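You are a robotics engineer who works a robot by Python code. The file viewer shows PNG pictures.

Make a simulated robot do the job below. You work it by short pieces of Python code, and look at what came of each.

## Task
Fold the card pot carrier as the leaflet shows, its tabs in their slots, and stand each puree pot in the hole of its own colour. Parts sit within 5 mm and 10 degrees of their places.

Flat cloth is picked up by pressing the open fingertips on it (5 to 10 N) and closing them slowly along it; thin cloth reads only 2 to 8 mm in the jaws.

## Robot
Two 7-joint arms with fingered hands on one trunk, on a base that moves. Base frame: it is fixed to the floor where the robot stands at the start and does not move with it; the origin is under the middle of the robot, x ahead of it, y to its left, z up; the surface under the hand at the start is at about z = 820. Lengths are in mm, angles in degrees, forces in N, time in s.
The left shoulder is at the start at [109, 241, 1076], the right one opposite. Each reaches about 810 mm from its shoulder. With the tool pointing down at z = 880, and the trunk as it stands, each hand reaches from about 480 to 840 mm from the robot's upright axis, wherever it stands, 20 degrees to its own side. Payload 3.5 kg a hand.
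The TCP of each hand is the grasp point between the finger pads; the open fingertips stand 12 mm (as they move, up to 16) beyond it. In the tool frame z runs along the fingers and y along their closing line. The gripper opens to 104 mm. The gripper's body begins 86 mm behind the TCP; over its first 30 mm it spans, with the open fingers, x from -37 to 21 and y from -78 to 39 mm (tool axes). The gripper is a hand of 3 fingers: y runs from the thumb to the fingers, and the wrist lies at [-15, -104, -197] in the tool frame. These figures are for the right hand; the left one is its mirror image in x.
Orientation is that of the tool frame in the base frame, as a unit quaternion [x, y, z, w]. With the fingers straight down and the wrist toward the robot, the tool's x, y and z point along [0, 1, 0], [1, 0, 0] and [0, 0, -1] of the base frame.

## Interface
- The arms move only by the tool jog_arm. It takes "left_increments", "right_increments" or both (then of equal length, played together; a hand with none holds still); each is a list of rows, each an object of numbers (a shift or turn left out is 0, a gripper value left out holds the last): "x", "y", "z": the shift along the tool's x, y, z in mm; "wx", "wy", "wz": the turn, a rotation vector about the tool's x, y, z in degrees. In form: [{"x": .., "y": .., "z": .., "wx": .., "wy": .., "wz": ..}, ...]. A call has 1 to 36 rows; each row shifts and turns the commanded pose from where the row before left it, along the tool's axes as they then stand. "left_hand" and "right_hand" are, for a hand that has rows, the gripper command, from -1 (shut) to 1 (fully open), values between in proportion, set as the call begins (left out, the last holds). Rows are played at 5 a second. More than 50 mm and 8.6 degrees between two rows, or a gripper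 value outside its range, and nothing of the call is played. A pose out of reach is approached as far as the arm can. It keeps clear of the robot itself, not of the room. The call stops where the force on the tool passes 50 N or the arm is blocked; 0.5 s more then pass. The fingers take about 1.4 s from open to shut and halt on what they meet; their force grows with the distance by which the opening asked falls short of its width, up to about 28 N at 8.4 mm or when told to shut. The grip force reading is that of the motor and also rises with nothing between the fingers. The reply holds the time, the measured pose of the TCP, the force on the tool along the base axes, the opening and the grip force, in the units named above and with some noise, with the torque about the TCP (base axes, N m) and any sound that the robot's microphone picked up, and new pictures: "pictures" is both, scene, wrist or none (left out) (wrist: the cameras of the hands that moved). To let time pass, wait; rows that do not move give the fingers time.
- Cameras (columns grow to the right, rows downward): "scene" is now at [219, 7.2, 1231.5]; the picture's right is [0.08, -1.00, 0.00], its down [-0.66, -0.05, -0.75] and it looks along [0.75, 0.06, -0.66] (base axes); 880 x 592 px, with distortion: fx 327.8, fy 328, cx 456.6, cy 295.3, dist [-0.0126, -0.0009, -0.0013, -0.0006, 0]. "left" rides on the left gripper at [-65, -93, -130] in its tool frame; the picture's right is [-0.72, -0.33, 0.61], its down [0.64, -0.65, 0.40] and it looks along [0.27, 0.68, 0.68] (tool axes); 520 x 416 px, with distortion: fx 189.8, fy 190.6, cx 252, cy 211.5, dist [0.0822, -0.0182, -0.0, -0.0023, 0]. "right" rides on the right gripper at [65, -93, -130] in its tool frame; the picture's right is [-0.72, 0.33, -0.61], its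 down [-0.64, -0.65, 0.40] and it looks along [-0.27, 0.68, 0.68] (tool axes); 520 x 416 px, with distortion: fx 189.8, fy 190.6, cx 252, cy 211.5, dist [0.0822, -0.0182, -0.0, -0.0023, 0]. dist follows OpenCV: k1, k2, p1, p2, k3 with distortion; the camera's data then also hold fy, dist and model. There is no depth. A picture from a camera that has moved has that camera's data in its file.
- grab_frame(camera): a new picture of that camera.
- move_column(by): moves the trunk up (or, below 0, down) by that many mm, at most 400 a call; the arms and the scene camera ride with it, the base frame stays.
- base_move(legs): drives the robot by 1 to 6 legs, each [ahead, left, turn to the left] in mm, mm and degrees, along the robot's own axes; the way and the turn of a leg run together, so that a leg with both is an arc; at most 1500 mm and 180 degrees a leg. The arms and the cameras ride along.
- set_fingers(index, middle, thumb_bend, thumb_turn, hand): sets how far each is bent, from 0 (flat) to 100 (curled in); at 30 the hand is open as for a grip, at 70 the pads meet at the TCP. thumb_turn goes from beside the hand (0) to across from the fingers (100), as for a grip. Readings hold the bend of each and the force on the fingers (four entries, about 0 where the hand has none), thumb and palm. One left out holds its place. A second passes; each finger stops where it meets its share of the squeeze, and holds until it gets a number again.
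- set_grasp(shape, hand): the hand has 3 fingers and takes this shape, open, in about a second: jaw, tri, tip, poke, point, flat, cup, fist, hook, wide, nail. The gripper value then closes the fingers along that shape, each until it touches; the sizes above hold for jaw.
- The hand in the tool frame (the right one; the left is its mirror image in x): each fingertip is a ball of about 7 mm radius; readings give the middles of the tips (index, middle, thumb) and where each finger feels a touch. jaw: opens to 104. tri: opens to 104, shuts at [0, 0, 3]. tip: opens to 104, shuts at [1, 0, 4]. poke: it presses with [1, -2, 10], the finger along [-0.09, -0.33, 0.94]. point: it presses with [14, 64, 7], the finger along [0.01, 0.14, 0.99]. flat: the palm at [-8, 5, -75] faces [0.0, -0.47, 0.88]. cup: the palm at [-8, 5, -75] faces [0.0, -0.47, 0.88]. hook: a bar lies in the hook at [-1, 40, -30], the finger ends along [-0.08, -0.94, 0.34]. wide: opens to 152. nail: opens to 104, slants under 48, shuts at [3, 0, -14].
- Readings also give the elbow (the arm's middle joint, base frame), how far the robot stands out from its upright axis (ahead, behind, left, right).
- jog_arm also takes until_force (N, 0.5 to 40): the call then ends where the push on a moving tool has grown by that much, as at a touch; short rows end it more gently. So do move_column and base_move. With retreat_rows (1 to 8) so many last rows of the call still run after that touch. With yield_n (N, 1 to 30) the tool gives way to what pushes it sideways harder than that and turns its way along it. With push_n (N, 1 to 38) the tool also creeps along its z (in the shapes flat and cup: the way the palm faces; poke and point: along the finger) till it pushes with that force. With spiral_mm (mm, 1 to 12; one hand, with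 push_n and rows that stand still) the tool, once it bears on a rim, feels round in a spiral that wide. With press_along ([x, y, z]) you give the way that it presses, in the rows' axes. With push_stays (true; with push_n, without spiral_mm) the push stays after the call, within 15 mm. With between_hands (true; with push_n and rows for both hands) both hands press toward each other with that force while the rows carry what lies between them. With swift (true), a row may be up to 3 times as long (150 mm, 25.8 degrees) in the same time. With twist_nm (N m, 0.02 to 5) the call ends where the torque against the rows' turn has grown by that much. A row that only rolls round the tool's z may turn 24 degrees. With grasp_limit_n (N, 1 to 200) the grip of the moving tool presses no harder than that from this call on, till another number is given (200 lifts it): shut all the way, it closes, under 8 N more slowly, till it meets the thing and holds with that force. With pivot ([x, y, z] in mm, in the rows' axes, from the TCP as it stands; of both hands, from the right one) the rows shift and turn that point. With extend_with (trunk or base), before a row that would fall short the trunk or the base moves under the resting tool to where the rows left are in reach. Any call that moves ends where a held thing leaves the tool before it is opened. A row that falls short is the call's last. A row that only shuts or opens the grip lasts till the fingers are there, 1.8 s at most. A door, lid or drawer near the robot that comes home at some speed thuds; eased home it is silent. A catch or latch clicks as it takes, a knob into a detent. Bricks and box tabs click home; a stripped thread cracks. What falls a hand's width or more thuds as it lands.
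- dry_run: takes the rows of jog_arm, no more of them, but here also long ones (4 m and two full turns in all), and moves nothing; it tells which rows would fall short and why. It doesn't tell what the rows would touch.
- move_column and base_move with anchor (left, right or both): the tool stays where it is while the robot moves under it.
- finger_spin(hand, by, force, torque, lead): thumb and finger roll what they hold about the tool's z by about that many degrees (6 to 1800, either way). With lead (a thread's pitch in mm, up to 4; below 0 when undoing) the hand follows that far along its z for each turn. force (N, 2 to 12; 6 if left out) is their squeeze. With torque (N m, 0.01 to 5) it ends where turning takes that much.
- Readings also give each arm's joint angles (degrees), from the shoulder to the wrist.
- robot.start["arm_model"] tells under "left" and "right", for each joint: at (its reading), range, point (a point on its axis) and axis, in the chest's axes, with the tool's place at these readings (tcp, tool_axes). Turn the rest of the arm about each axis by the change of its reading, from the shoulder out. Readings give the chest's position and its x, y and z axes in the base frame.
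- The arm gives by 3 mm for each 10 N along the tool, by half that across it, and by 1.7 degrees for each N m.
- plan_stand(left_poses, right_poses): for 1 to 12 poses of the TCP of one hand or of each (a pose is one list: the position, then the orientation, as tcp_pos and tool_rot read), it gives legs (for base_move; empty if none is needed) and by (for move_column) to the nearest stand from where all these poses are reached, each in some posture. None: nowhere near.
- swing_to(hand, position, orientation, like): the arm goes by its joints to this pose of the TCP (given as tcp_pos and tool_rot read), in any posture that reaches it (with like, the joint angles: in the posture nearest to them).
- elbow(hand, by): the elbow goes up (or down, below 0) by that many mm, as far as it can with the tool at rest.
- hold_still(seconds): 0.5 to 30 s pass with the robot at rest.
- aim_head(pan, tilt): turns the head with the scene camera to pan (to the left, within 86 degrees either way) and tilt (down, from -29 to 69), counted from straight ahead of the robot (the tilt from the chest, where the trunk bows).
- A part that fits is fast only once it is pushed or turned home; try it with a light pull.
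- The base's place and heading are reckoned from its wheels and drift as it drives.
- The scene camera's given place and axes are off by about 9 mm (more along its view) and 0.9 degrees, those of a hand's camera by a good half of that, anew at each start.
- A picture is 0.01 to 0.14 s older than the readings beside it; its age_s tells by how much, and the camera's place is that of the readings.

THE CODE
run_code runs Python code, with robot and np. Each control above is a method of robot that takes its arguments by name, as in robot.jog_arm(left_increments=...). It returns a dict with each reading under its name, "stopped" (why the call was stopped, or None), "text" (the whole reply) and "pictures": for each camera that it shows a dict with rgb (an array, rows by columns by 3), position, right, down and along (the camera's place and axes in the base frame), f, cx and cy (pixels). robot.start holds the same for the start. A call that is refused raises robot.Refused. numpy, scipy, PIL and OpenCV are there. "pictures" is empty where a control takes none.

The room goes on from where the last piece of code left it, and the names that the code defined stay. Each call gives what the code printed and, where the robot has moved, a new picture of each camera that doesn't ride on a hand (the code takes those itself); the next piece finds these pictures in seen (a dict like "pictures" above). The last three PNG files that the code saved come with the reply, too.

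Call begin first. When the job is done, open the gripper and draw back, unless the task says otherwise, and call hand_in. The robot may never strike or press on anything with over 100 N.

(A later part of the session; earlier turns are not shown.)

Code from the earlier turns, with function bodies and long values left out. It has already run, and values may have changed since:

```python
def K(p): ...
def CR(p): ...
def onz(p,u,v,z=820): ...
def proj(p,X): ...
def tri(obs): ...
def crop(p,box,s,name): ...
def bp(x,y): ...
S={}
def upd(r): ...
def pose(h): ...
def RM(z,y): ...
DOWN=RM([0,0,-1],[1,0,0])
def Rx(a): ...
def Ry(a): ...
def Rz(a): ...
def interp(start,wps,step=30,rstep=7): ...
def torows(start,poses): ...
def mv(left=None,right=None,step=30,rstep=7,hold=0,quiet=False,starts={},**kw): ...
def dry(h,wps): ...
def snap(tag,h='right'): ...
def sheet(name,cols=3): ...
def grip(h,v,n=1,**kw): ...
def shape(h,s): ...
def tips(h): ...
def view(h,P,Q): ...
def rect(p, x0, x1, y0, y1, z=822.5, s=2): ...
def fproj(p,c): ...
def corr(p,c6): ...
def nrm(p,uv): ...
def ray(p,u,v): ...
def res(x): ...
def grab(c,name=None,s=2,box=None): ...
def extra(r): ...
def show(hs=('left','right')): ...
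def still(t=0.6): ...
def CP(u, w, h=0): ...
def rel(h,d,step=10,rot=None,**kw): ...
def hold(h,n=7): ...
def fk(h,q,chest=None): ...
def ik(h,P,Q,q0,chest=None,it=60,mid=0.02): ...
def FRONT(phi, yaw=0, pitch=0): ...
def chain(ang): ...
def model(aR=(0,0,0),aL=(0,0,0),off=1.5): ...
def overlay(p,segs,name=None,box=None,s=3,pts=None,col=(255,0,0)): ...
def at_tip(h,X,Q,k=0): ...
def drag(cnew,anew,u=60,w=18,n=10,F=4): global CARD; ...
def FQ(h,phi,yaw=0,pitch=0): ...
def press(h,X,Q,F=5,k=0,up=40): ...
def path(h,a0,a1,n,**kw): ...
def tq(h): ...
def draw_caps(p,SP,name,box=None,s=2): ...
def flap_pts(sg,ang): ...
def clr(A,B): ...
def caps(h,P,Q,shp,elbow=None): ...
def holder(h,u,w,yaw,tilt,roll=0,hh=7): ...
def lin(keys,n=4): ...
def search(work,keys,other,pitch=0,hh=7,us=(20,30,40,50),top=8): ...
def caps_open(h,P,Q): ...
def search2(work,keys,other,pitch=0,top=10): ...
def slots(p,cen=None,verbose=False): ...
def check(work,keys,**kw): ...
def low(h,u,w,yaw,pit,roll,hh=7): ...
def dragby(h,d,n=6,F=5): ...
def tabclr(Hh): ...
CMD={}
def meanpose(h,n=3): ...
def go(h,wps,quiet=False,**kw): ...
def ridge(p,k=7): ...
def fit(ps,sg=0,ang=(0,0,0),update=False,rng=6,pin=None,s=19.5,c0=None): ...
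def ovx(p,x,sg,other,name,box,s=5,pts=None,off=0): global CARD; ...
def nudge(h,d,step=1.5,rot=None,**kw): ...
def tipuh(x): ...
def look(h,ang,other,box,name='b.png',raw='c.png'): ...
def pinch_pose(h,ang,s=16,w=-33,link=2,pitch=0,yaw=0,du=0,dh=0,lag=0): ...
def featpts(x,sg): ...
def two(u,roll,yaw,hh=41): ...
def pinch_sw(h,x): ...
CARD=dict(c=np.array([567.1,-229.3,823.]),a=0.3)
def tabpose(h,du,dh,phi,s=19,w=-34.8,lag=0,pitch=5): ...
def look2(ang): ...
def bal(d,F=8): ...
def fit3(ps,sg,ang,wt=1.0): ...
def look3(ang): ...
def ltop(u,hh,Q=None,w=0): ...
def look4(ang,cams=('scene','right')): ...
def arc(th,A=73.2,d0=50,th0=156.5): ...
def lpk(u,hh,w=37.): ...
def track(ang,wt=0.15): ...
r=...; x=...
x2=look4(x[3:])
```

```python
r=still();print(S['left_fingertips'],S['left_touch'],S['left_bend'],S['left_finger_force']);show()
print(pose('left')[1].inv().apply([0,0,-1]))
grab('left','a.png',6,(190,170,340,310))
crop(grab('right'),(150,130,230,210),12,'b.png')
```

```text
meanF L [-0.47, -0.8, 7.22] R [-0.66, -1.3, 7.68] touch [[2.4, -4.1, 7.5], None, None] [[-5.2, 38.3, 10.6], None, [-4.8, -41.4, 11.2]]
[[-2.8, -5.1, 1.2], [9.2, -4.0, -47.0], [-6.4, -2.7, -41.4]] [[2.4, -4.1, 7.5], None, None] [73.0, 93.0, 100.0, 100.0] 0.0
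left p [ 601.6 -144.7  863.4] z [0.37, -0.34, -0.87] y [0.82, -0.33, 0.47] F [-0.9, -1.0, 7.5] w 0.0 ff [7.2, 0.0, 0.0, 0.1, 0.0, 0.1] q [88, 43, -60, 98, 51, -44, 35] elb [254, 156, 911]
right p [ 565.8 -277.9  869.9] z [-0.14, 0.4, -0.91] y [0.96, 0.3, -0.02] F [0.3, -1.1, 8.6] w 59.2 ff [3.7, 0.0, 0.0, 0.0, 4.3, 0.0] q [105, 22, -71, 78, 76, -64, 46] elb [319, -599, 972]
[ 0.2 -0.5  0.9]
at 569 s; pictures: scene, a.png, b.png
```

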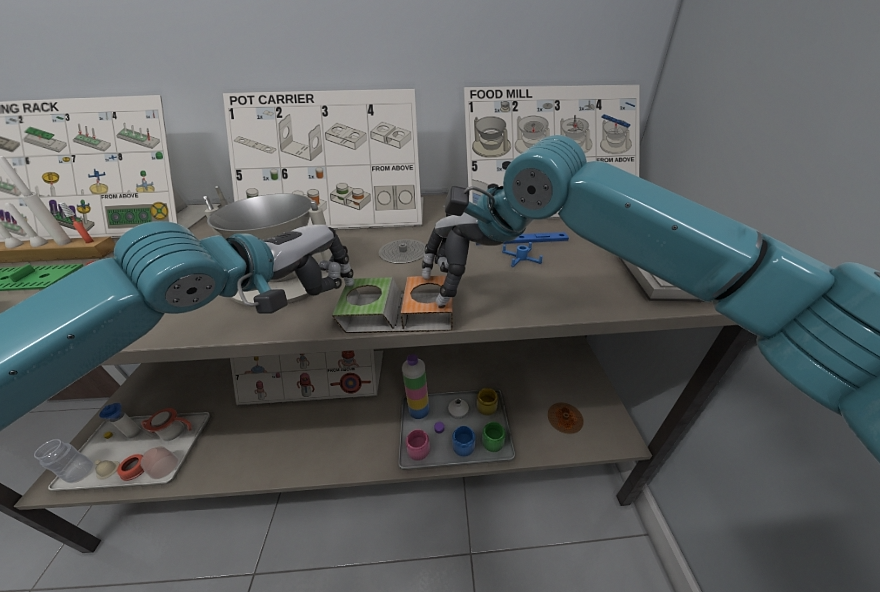

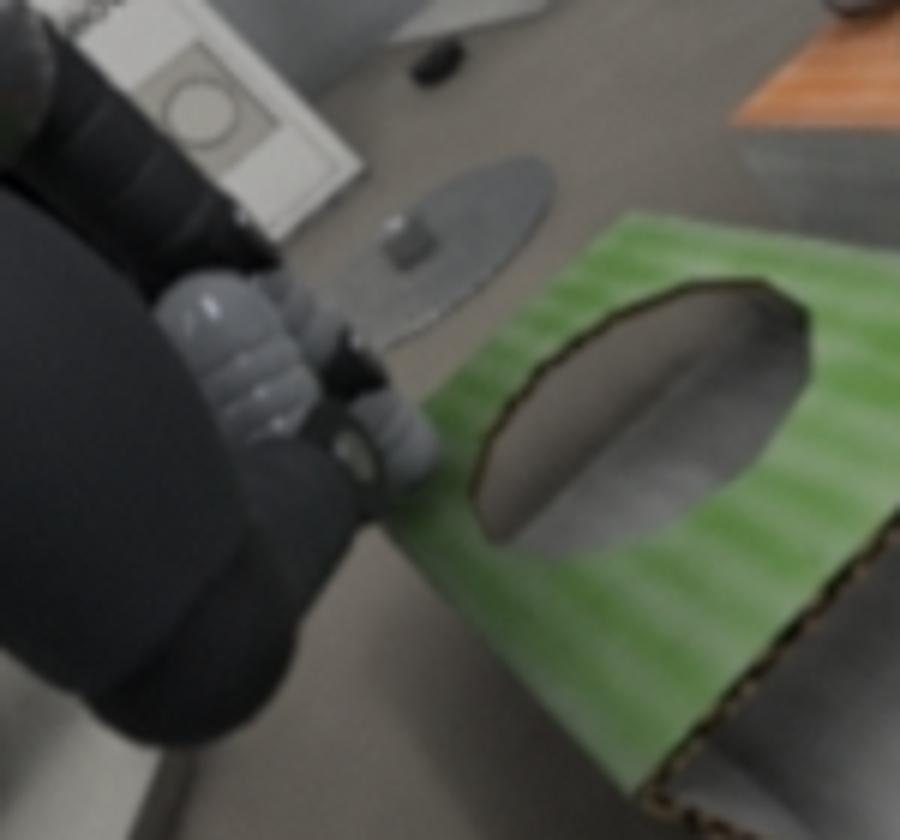

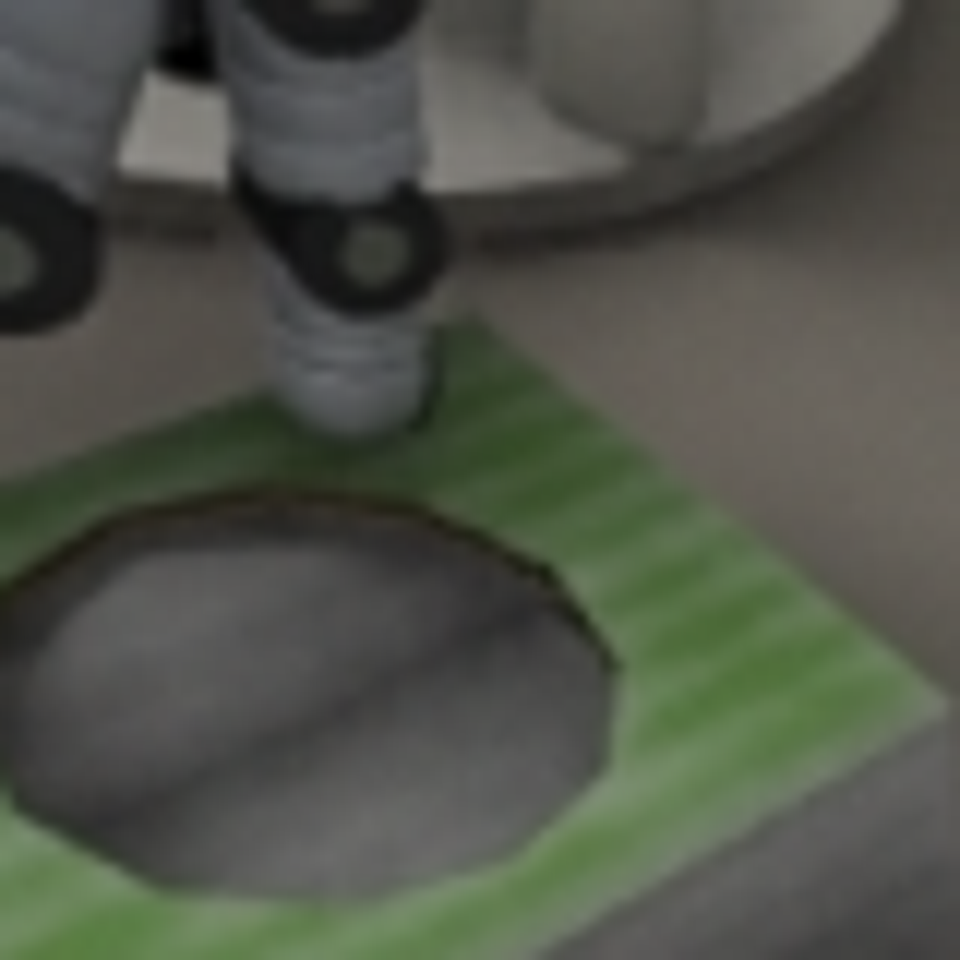

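```python
bal(0,11)
QP2=Rz(-22)*Ry(-42)*Rx(2)*DOWN
def lpush(d,F,Q=None,n=4,hold=2):
    p,q=pose('left');ft=np.array(S['left_fingertips'][0]);X=p+q.apply(ft);Q=q if Q is None else Q
    from scipy.spatial.transform import Slerp,Rotation
    sl=Slerp([0,1],Rotation.concatenate([q,Q]));w=[(X+np.array(d,float)*i/n-sl(i/n).apply(ft),sl(i/n)) for i in range(1,n+1)]
    r=mv(left=w,hold=hold,quiet=True,push_n=F,press_along=[float(v) for v in sl(0.5).inv().apply([0,0,-1.])],push_stays=True);CMD.pop('left',None)
    print('tip',tips('left')[0],'F',r.get('left_mean force'),S['left_force'],'touch',np.round(np.array(S['left_touch'][0])-S['left_fingertips'][0],1) if S['left_touch'][0] is not None else None,'R',S['right_force'],S['right_finger forces'])
    return r
X=tips('left')[0];r=dry('left',[(X-QP2.apply(S['left_fingertips'][0]),QP2),(X+[0,-25,2]-QP2.apply(S['left_fingertips'][0]),QP2)])
if 'every row' in r['text']:
    r=lpush([1,0,0],6.5,QP2,n=8)
x2=track(x2[3:]);x2=look4(x2[3:])
```

```text
[8.0, 0.0, 0.0, 0.0, 4.4, 0.1] [0.8, -1.3, 12.4]
every row is in reach
left fingertips at the last pose, as now bent (base frame): [[596.0, -170.0, 859.0], [571.0, -149.0, 895.0], [570.0, -164.0, 891.0]]
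tip [ 596.1 -145.4  860.2] F [-1.75, -0.08, 5.95] [-2.1, 0.4, 6.6] touch [-1.1 -1.3  6. ] R [1.4, -1.5, 11.4] [6.8, 0.1, 0.0, 0.0, 4.7, 0.0]
fit [ 566.8 -226.7   -2.5   67.9  110.9   68.2] -36.3
tab [ 6.9 -1.3] sum 247.1
fit [ 566.8 -226.7   -2.5   68.   110.9   68.2] -36.2
tab [ 6.8 -1.3] sum 247.06506340264082
at 573 s; pictures: scene, a.png, b.png, c.png
```

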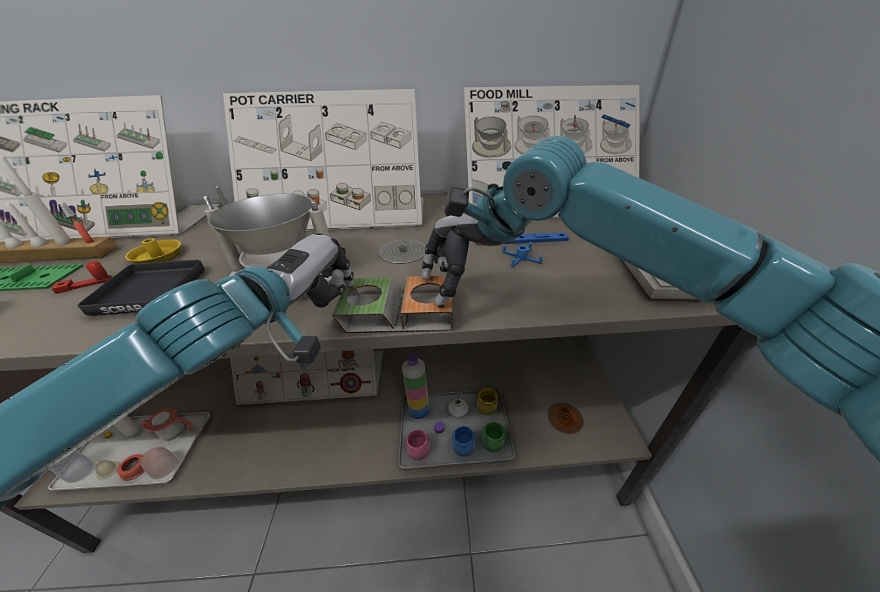

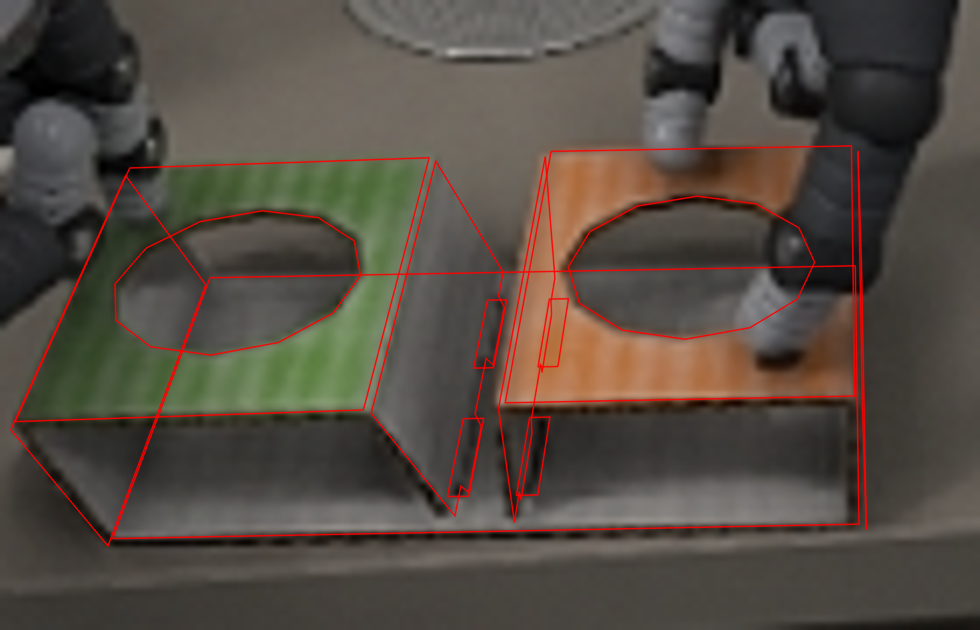

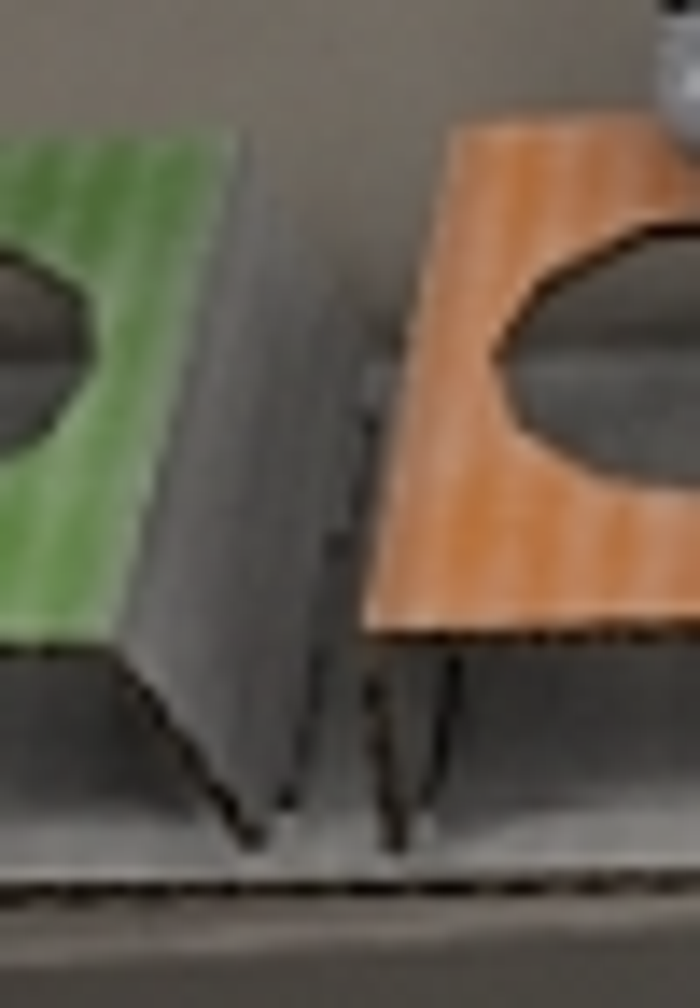

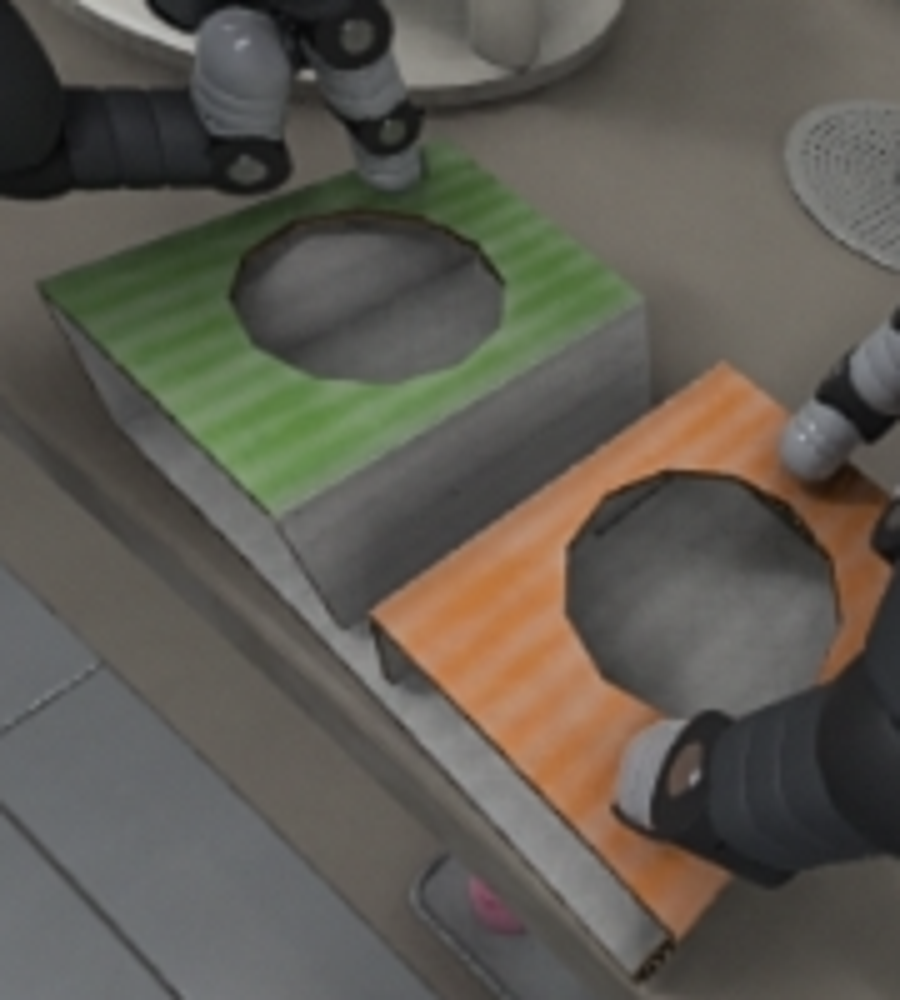

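```python
x=x2
for i in range(2):
    r=lpush([0,-4,0.8],7,n=4);x=track(x[3:]+[4,-4,4])
x2=look4(x[3:])
```

```text
tip [ 593.9 -147.6  860.6] F [-1.5, 3.53, 6.42] [-0.7, 3.6, 6.6] touch [-1.3 -0.5  9. ] R [-1.0, -2.2, 11.4] [5.9, 0.1, 0.0, 0.0, 5.5, 0.0]
fit [ 566.8 -226.6   -2.5   68.6  110.4   68.8] -35.8
tab [ 6.9 -1.5] sum 247.8
tip [ 597.1 -151.3  860.5] F [-0.78, 2.79, 6.59] [-0.6, 2.5, 6.8] touch [-2.4 -1.   6.3] R [-1.4, -1.7, 12.0] [6.2, 0.1, 0.0, 0.0, 4.9, 0.1]
fit [ 566.9 -226.4   -2.5   68.8  110.4   68.8] -35.9
tab [ 6.9 -1.7] sum 248.0
fit [ 566.9 -226.4   -2.6   68.6  110.6   68.6] -35.7
tab [ 6.9 -1.7] sum 247.72644080788075
at 576 s; pictures: scene, a.png, b.png, c.png
```

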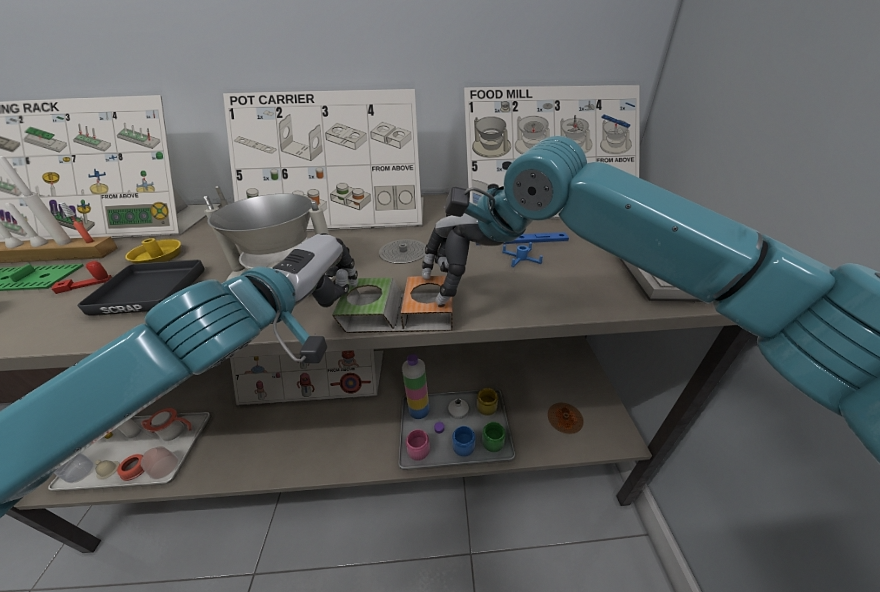

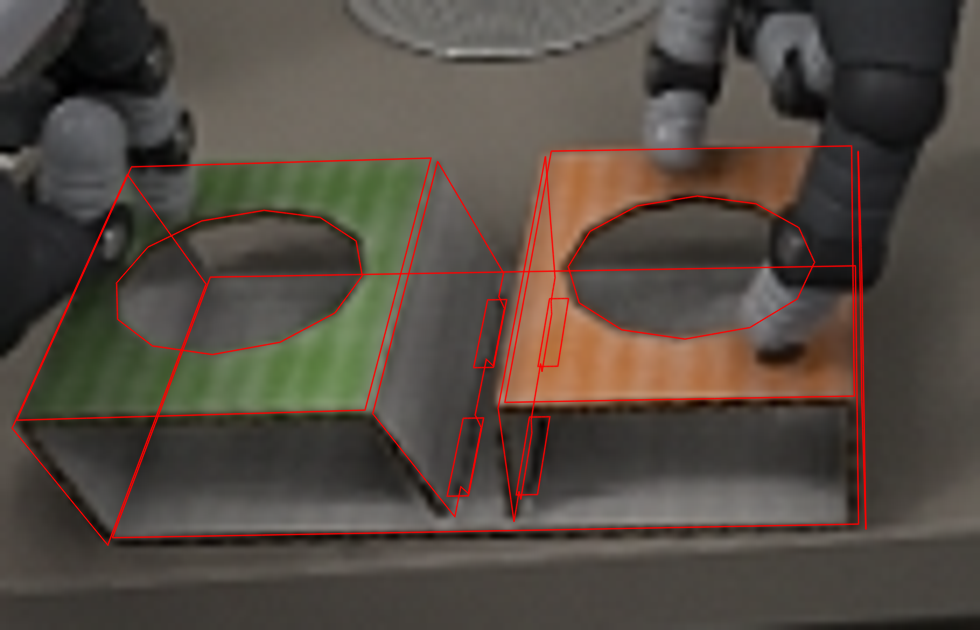

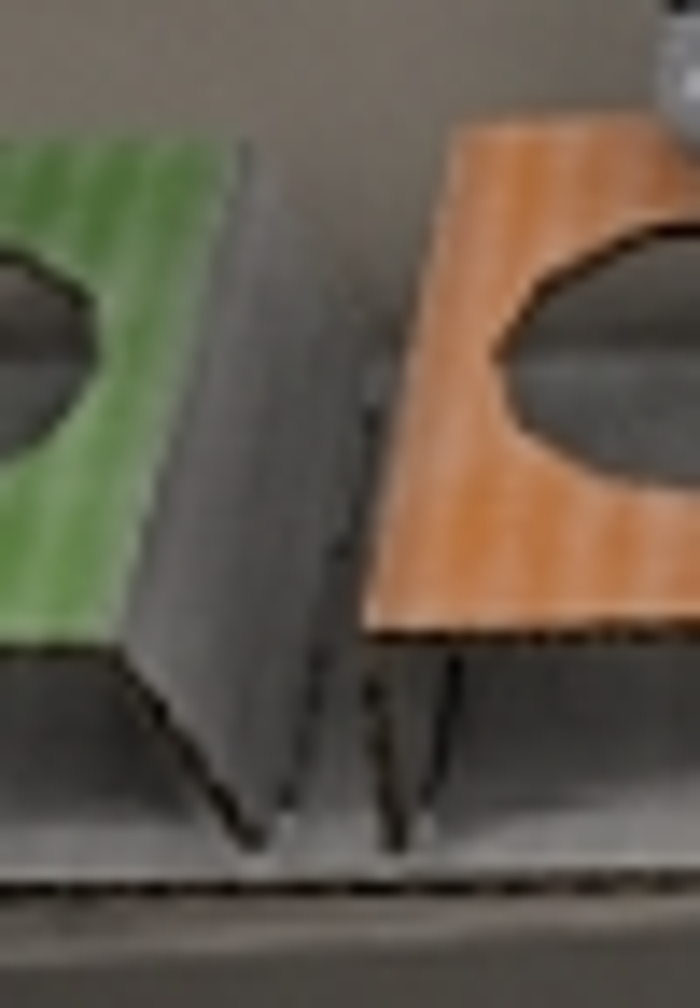

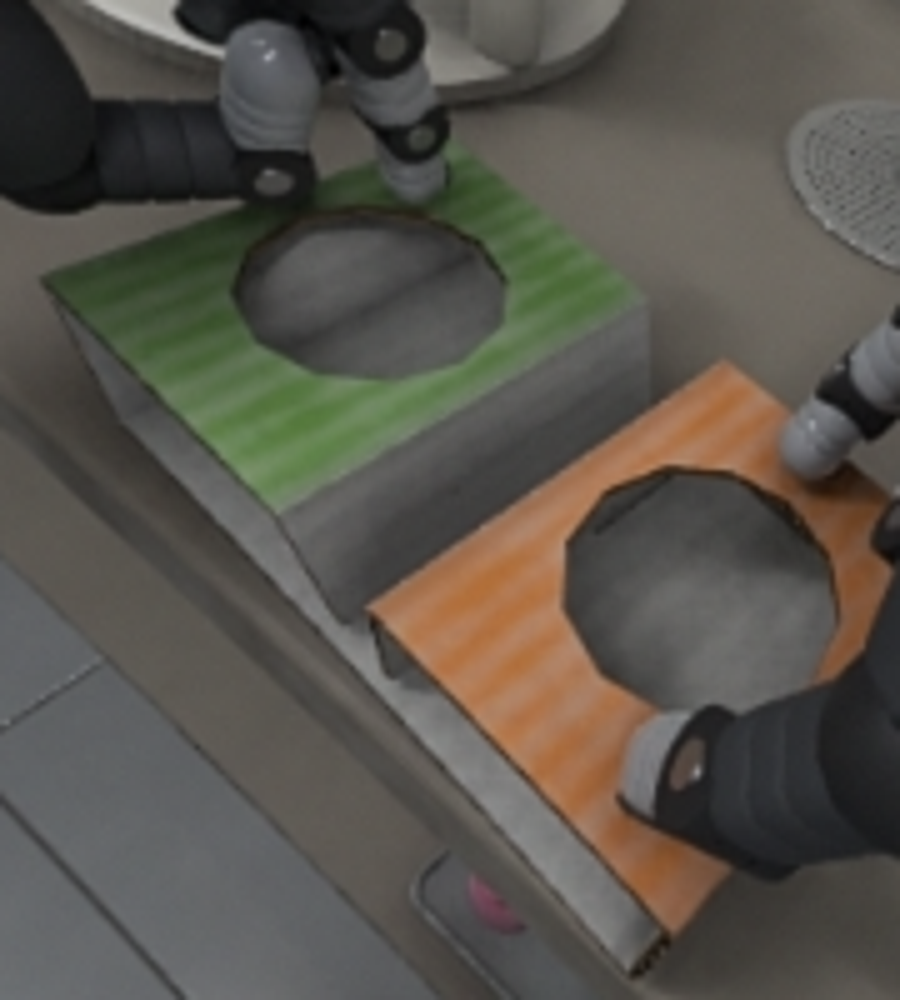

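```python
def cardof(X):
    l=Rz(-CARD['a']).apply(np.array(X)-CARD['c']);return np.array([l[1],l[0],l[2]])
def lto(u,w,F,Q=None,step=2.5):
    X=tips('left')[0];T=CP(-u,w,0);d=T-X;d[2]=0
    return lpush(d,F,Q,n=max(2,int(np.ceil(np.linalg.norm(d)/step))),hold=1)
uh=77.4+34.1*np.cos(np.radians(x2[3]))-34.75;print(uh,cardof(tips('left')[0]))
QP3=Rz(-22)*Ry(-35)*DOWN
r=lto(uh+8,32,5,QP3)
r=lto(uh-12,30,3.5)
r=lto(uh-26,17,3)
print(cardof(tips('left')[0]))
x=track(x2[3:]);x2=look4(x[3:])
```

```text
55.086800361280865 [76.4 26.9 37.5]
tip [ 598.3 -166.1  859.9] F None [-1.4, 1.1, 4.9] touch [-1.8  0.5  5.9] R [-1.1, -2.3, 9.7] [8.5, 0.0, 0.0, 0.0, 1.4, 0.1]
tip [ 609.  -187.4  859.8] F None [-1.4, 1.5, 2.8] touch [ 0.7 -2.7  3.7] R [-1.5, -2.3, 12.0] [7.0, 0.1, 0.0, 0.0, 4.5, 0.0]
tip [ 583.9 -196.2  861.2] F None [1.6, -0.1, 2.8] touch [-0.6 -4.1  3.7] R [-0.7, -1.4, 12.2] [7.5, 0.0, 0.0, 0.0, 4.5, 0.0]
[31.  15.6 38.2]
fit [ 567.9 -227.    -3.3   69.6  110.4   71. ] -33.4
tab [ 8.2 -3.3] sum 251.1
fit [ 567.9 -227.    -3.3   69.8  110.4   71.6] -34.0
tab [ 8.5 -3.5] sum 251.7920620897398
at 583 s; pictures: scene, a.png, b.png, c.png
```

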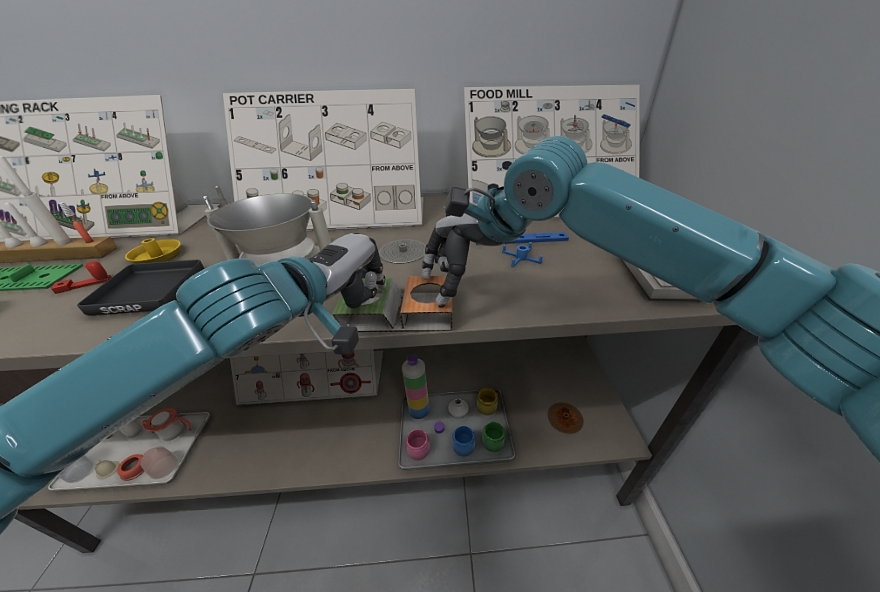

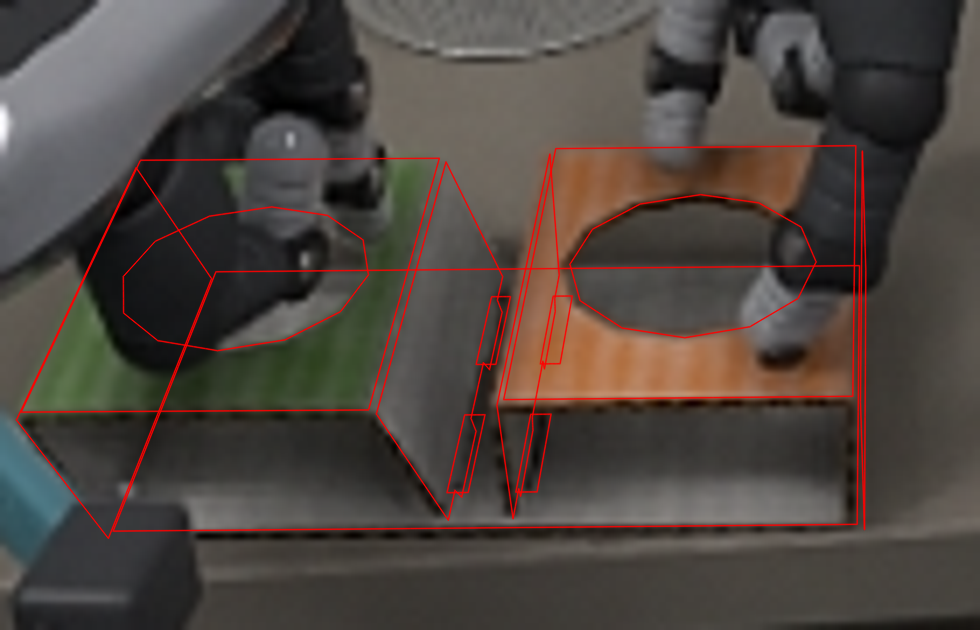

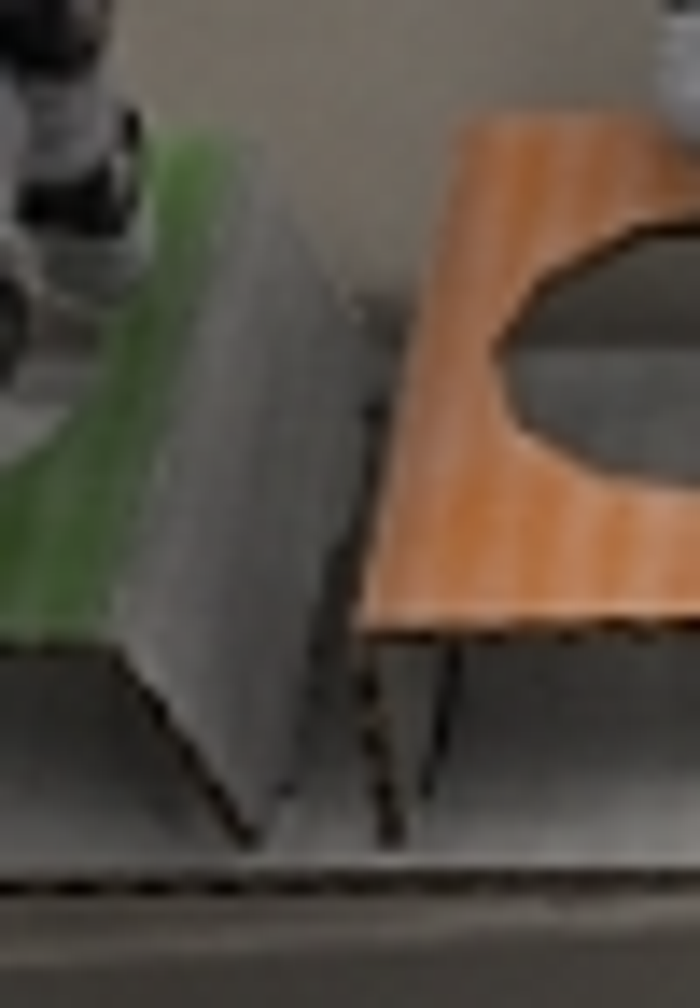

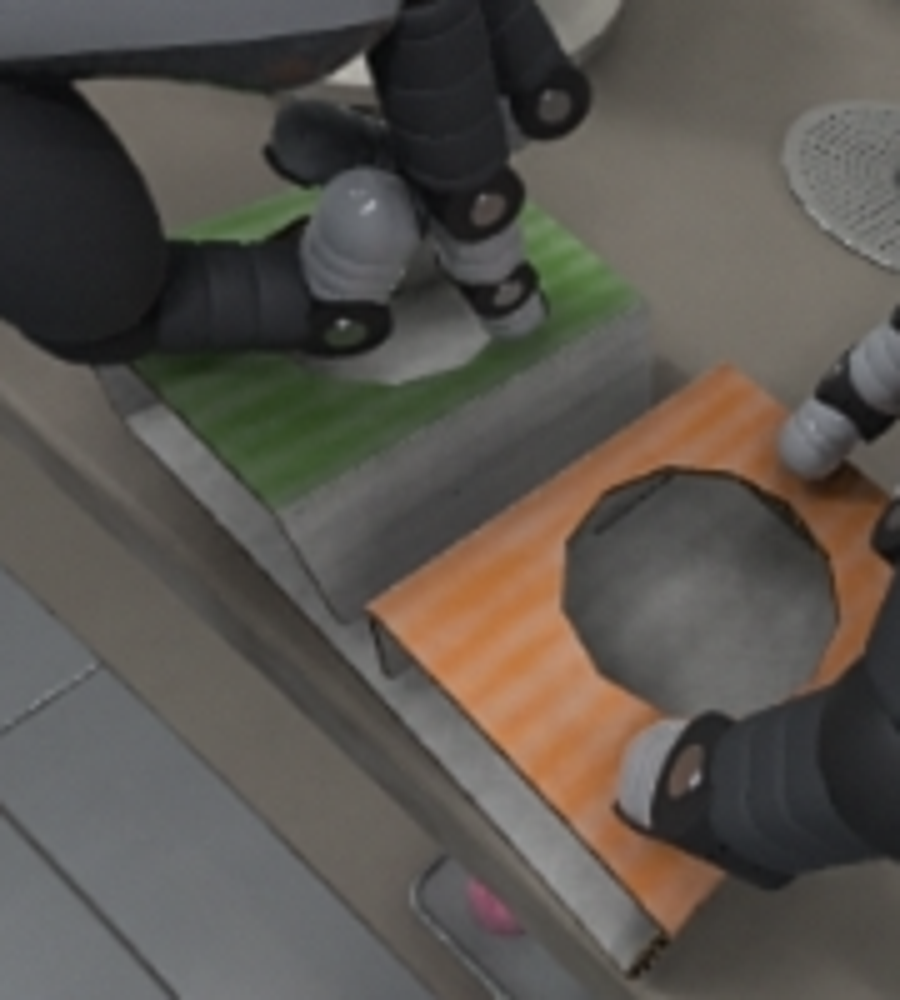

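```python
CMD.pop('left',None)
X=tips('left')[0];T=CP(-34.5,3,35.3);print(T-X)
p,q=pose('left');CMD['left']=(p+[0,0,-0.8],q)
r=nudge('left',T-X,step=2,hold=3,quiet=True);print(cardof(tips('left')[0]),r.get('left_mean force'),S['left_finger forces'],S['left_touch'],S['left_fingertips'][0])
x=track(x2[3:]);x2=look4(x[3:])
```

```text
[-11.    3.4  -2.9]
[32.1  4.8 36.2] [1.46, 0.91, 4.82] [5.1, 0.0, 0.1, 0.1, 0.1, 0.0] [[-4.2, 4.5, 11.1], None, None] [-2.2, 2.7, 4.5]
fit [ 567.8 -226.8   -3.3   68.8  111.    69.7] -35.4
tab [ 7.7 -2.8] sum 249.5
fit [ 567.8 -226.8   -3.3   69.2  110.7   69.9] -35.4
tab [ 7.7 -3. ] sum 249.89212042853222
at 585 s; pictures: scene, a.png, b.png, c.png
```

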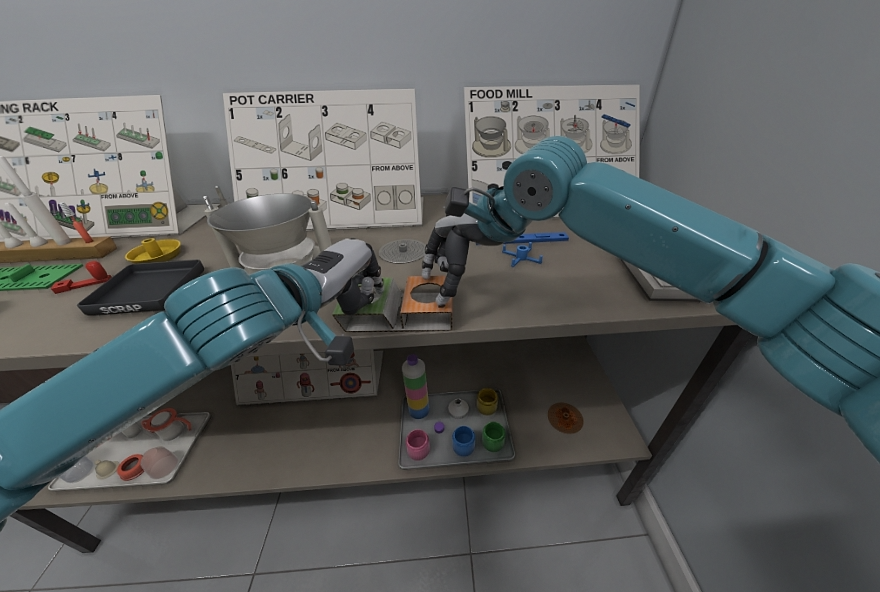

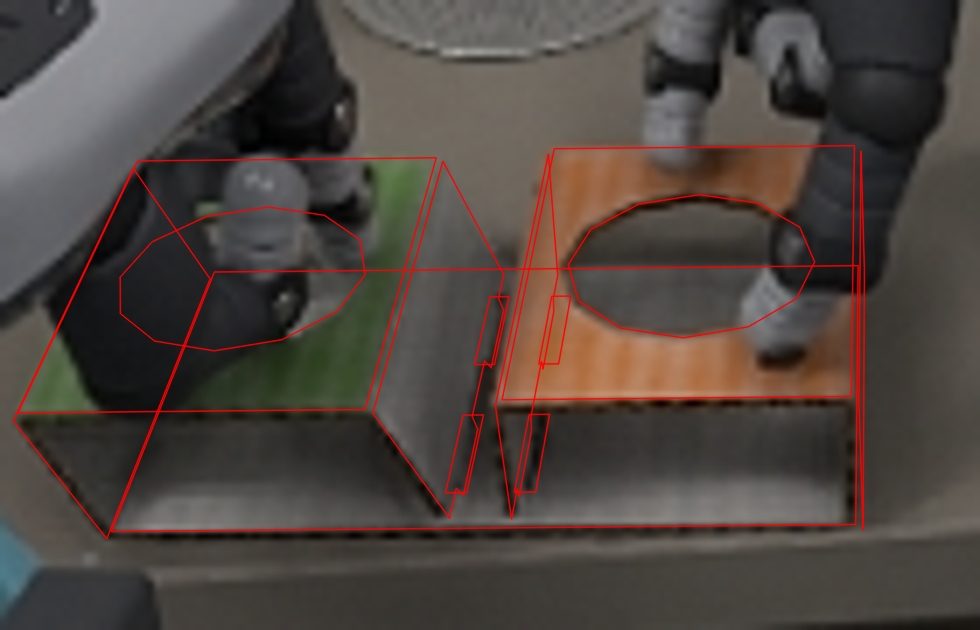

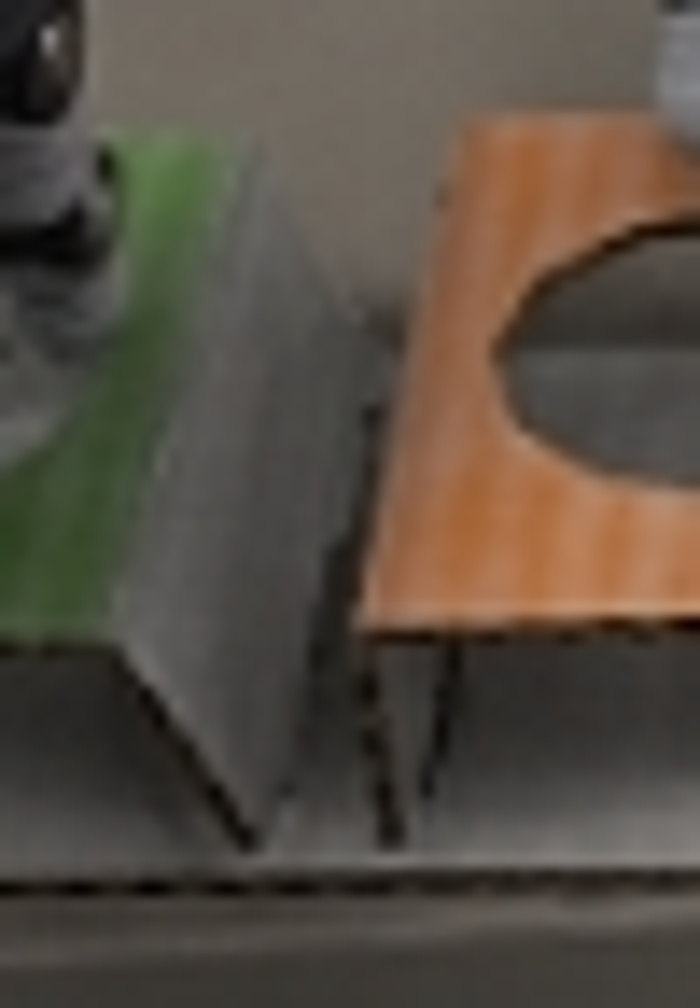

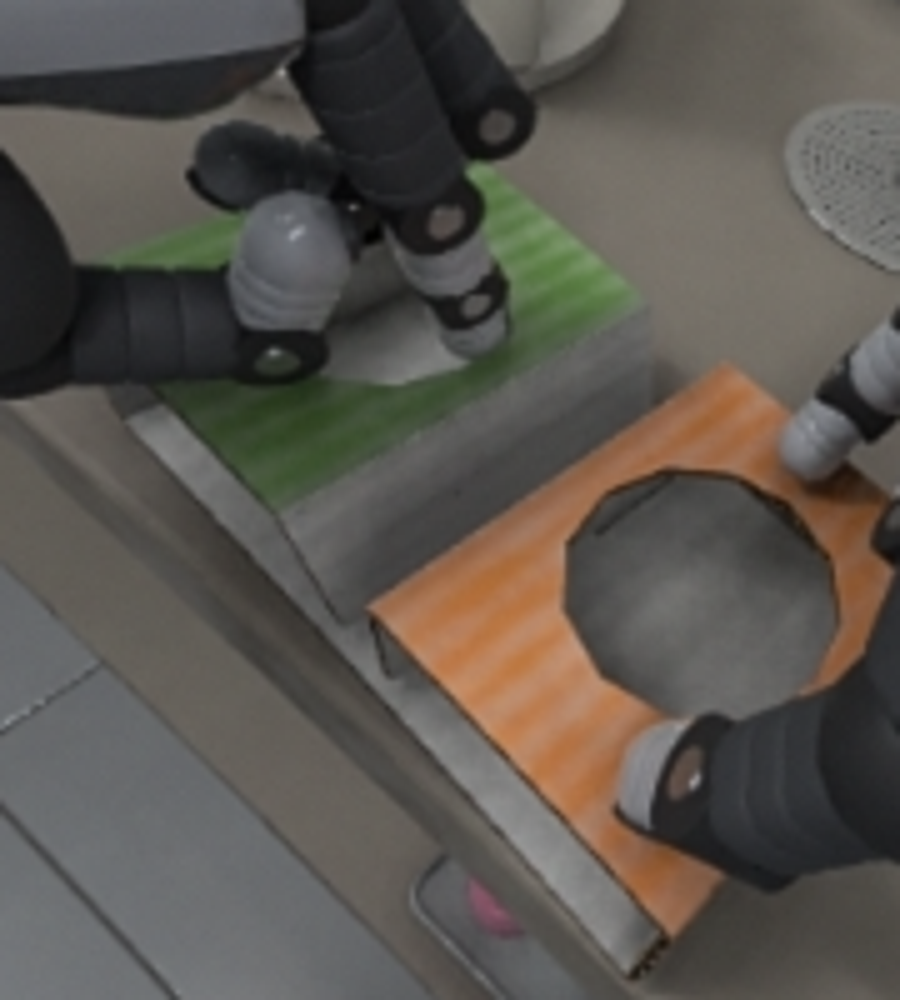

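```python
def rep(r):
    t=S['left_touch'][0]
    print(cardof(tips('left')[0]),r.get('left_mean force'),S['left_finger forces'],None if t is None else np.round(pose('left')[1].apply(np.array(t)-S['left_fingertips'][0]),1),'R',S['right_force'],S['right_finger forces'])
r=nudge('left',[-2,3.5,-0.8],step=1.5,hold=1,quiet=True);rep(r)
r=nudge('left',[0,0,-2.],step=2,hold=2,quiet=True);rep(r)
r=nudge('left',[0,-3,0],step=1.5,hold=3,quiet=True);rep(r)
x=track(x2[3:]);x2=look4(x[3:])
```

```text
[34.7  3.4 37.9] None [6.0, 0.0, 0.0, 0.0, 0.0, 0.0] [ 5.  -4.4 -5.1] R [-1.0, -1.7, 10.2] [10.0, 0.0, 0.0, 0.1, 0.0, 0.1]
[36.3  0.7 29.6] [-0.19, -0.1, -0.59] [0.0, 0.0, 0.1, 0.0, 0.1, 0.0] [ 7.8 -6.  -3.5] R [-0.4, -1.8, 11.8] [8.0, 0.0, 0.0, 0.0, 3.0, 0.0]
[34.5  0.3 30.5] [-0.38, 2.35, 0.67] [3.9, 0.0, 0.0, 0.0, 0.1, 0.0] [ 2.6 -4.8  2.6] R [-0.2, -2.0, 11.3] [7.7, 0.1, 0.0, 0.0, 3.6, 0.0]
fit [ 567.7 -227.    -3.2   68.2  111.6   68.2] -34.5
tab [ 7.2 -2.5] sum 247.9
fit [ 567.7 -227.    -3.2   68.2  111.6   68.2] -34.3
tab [ 7.2 -2.5] sum 247.92907063073685
at 588 s; pictures: scene, a.png, b.png, c.png
```

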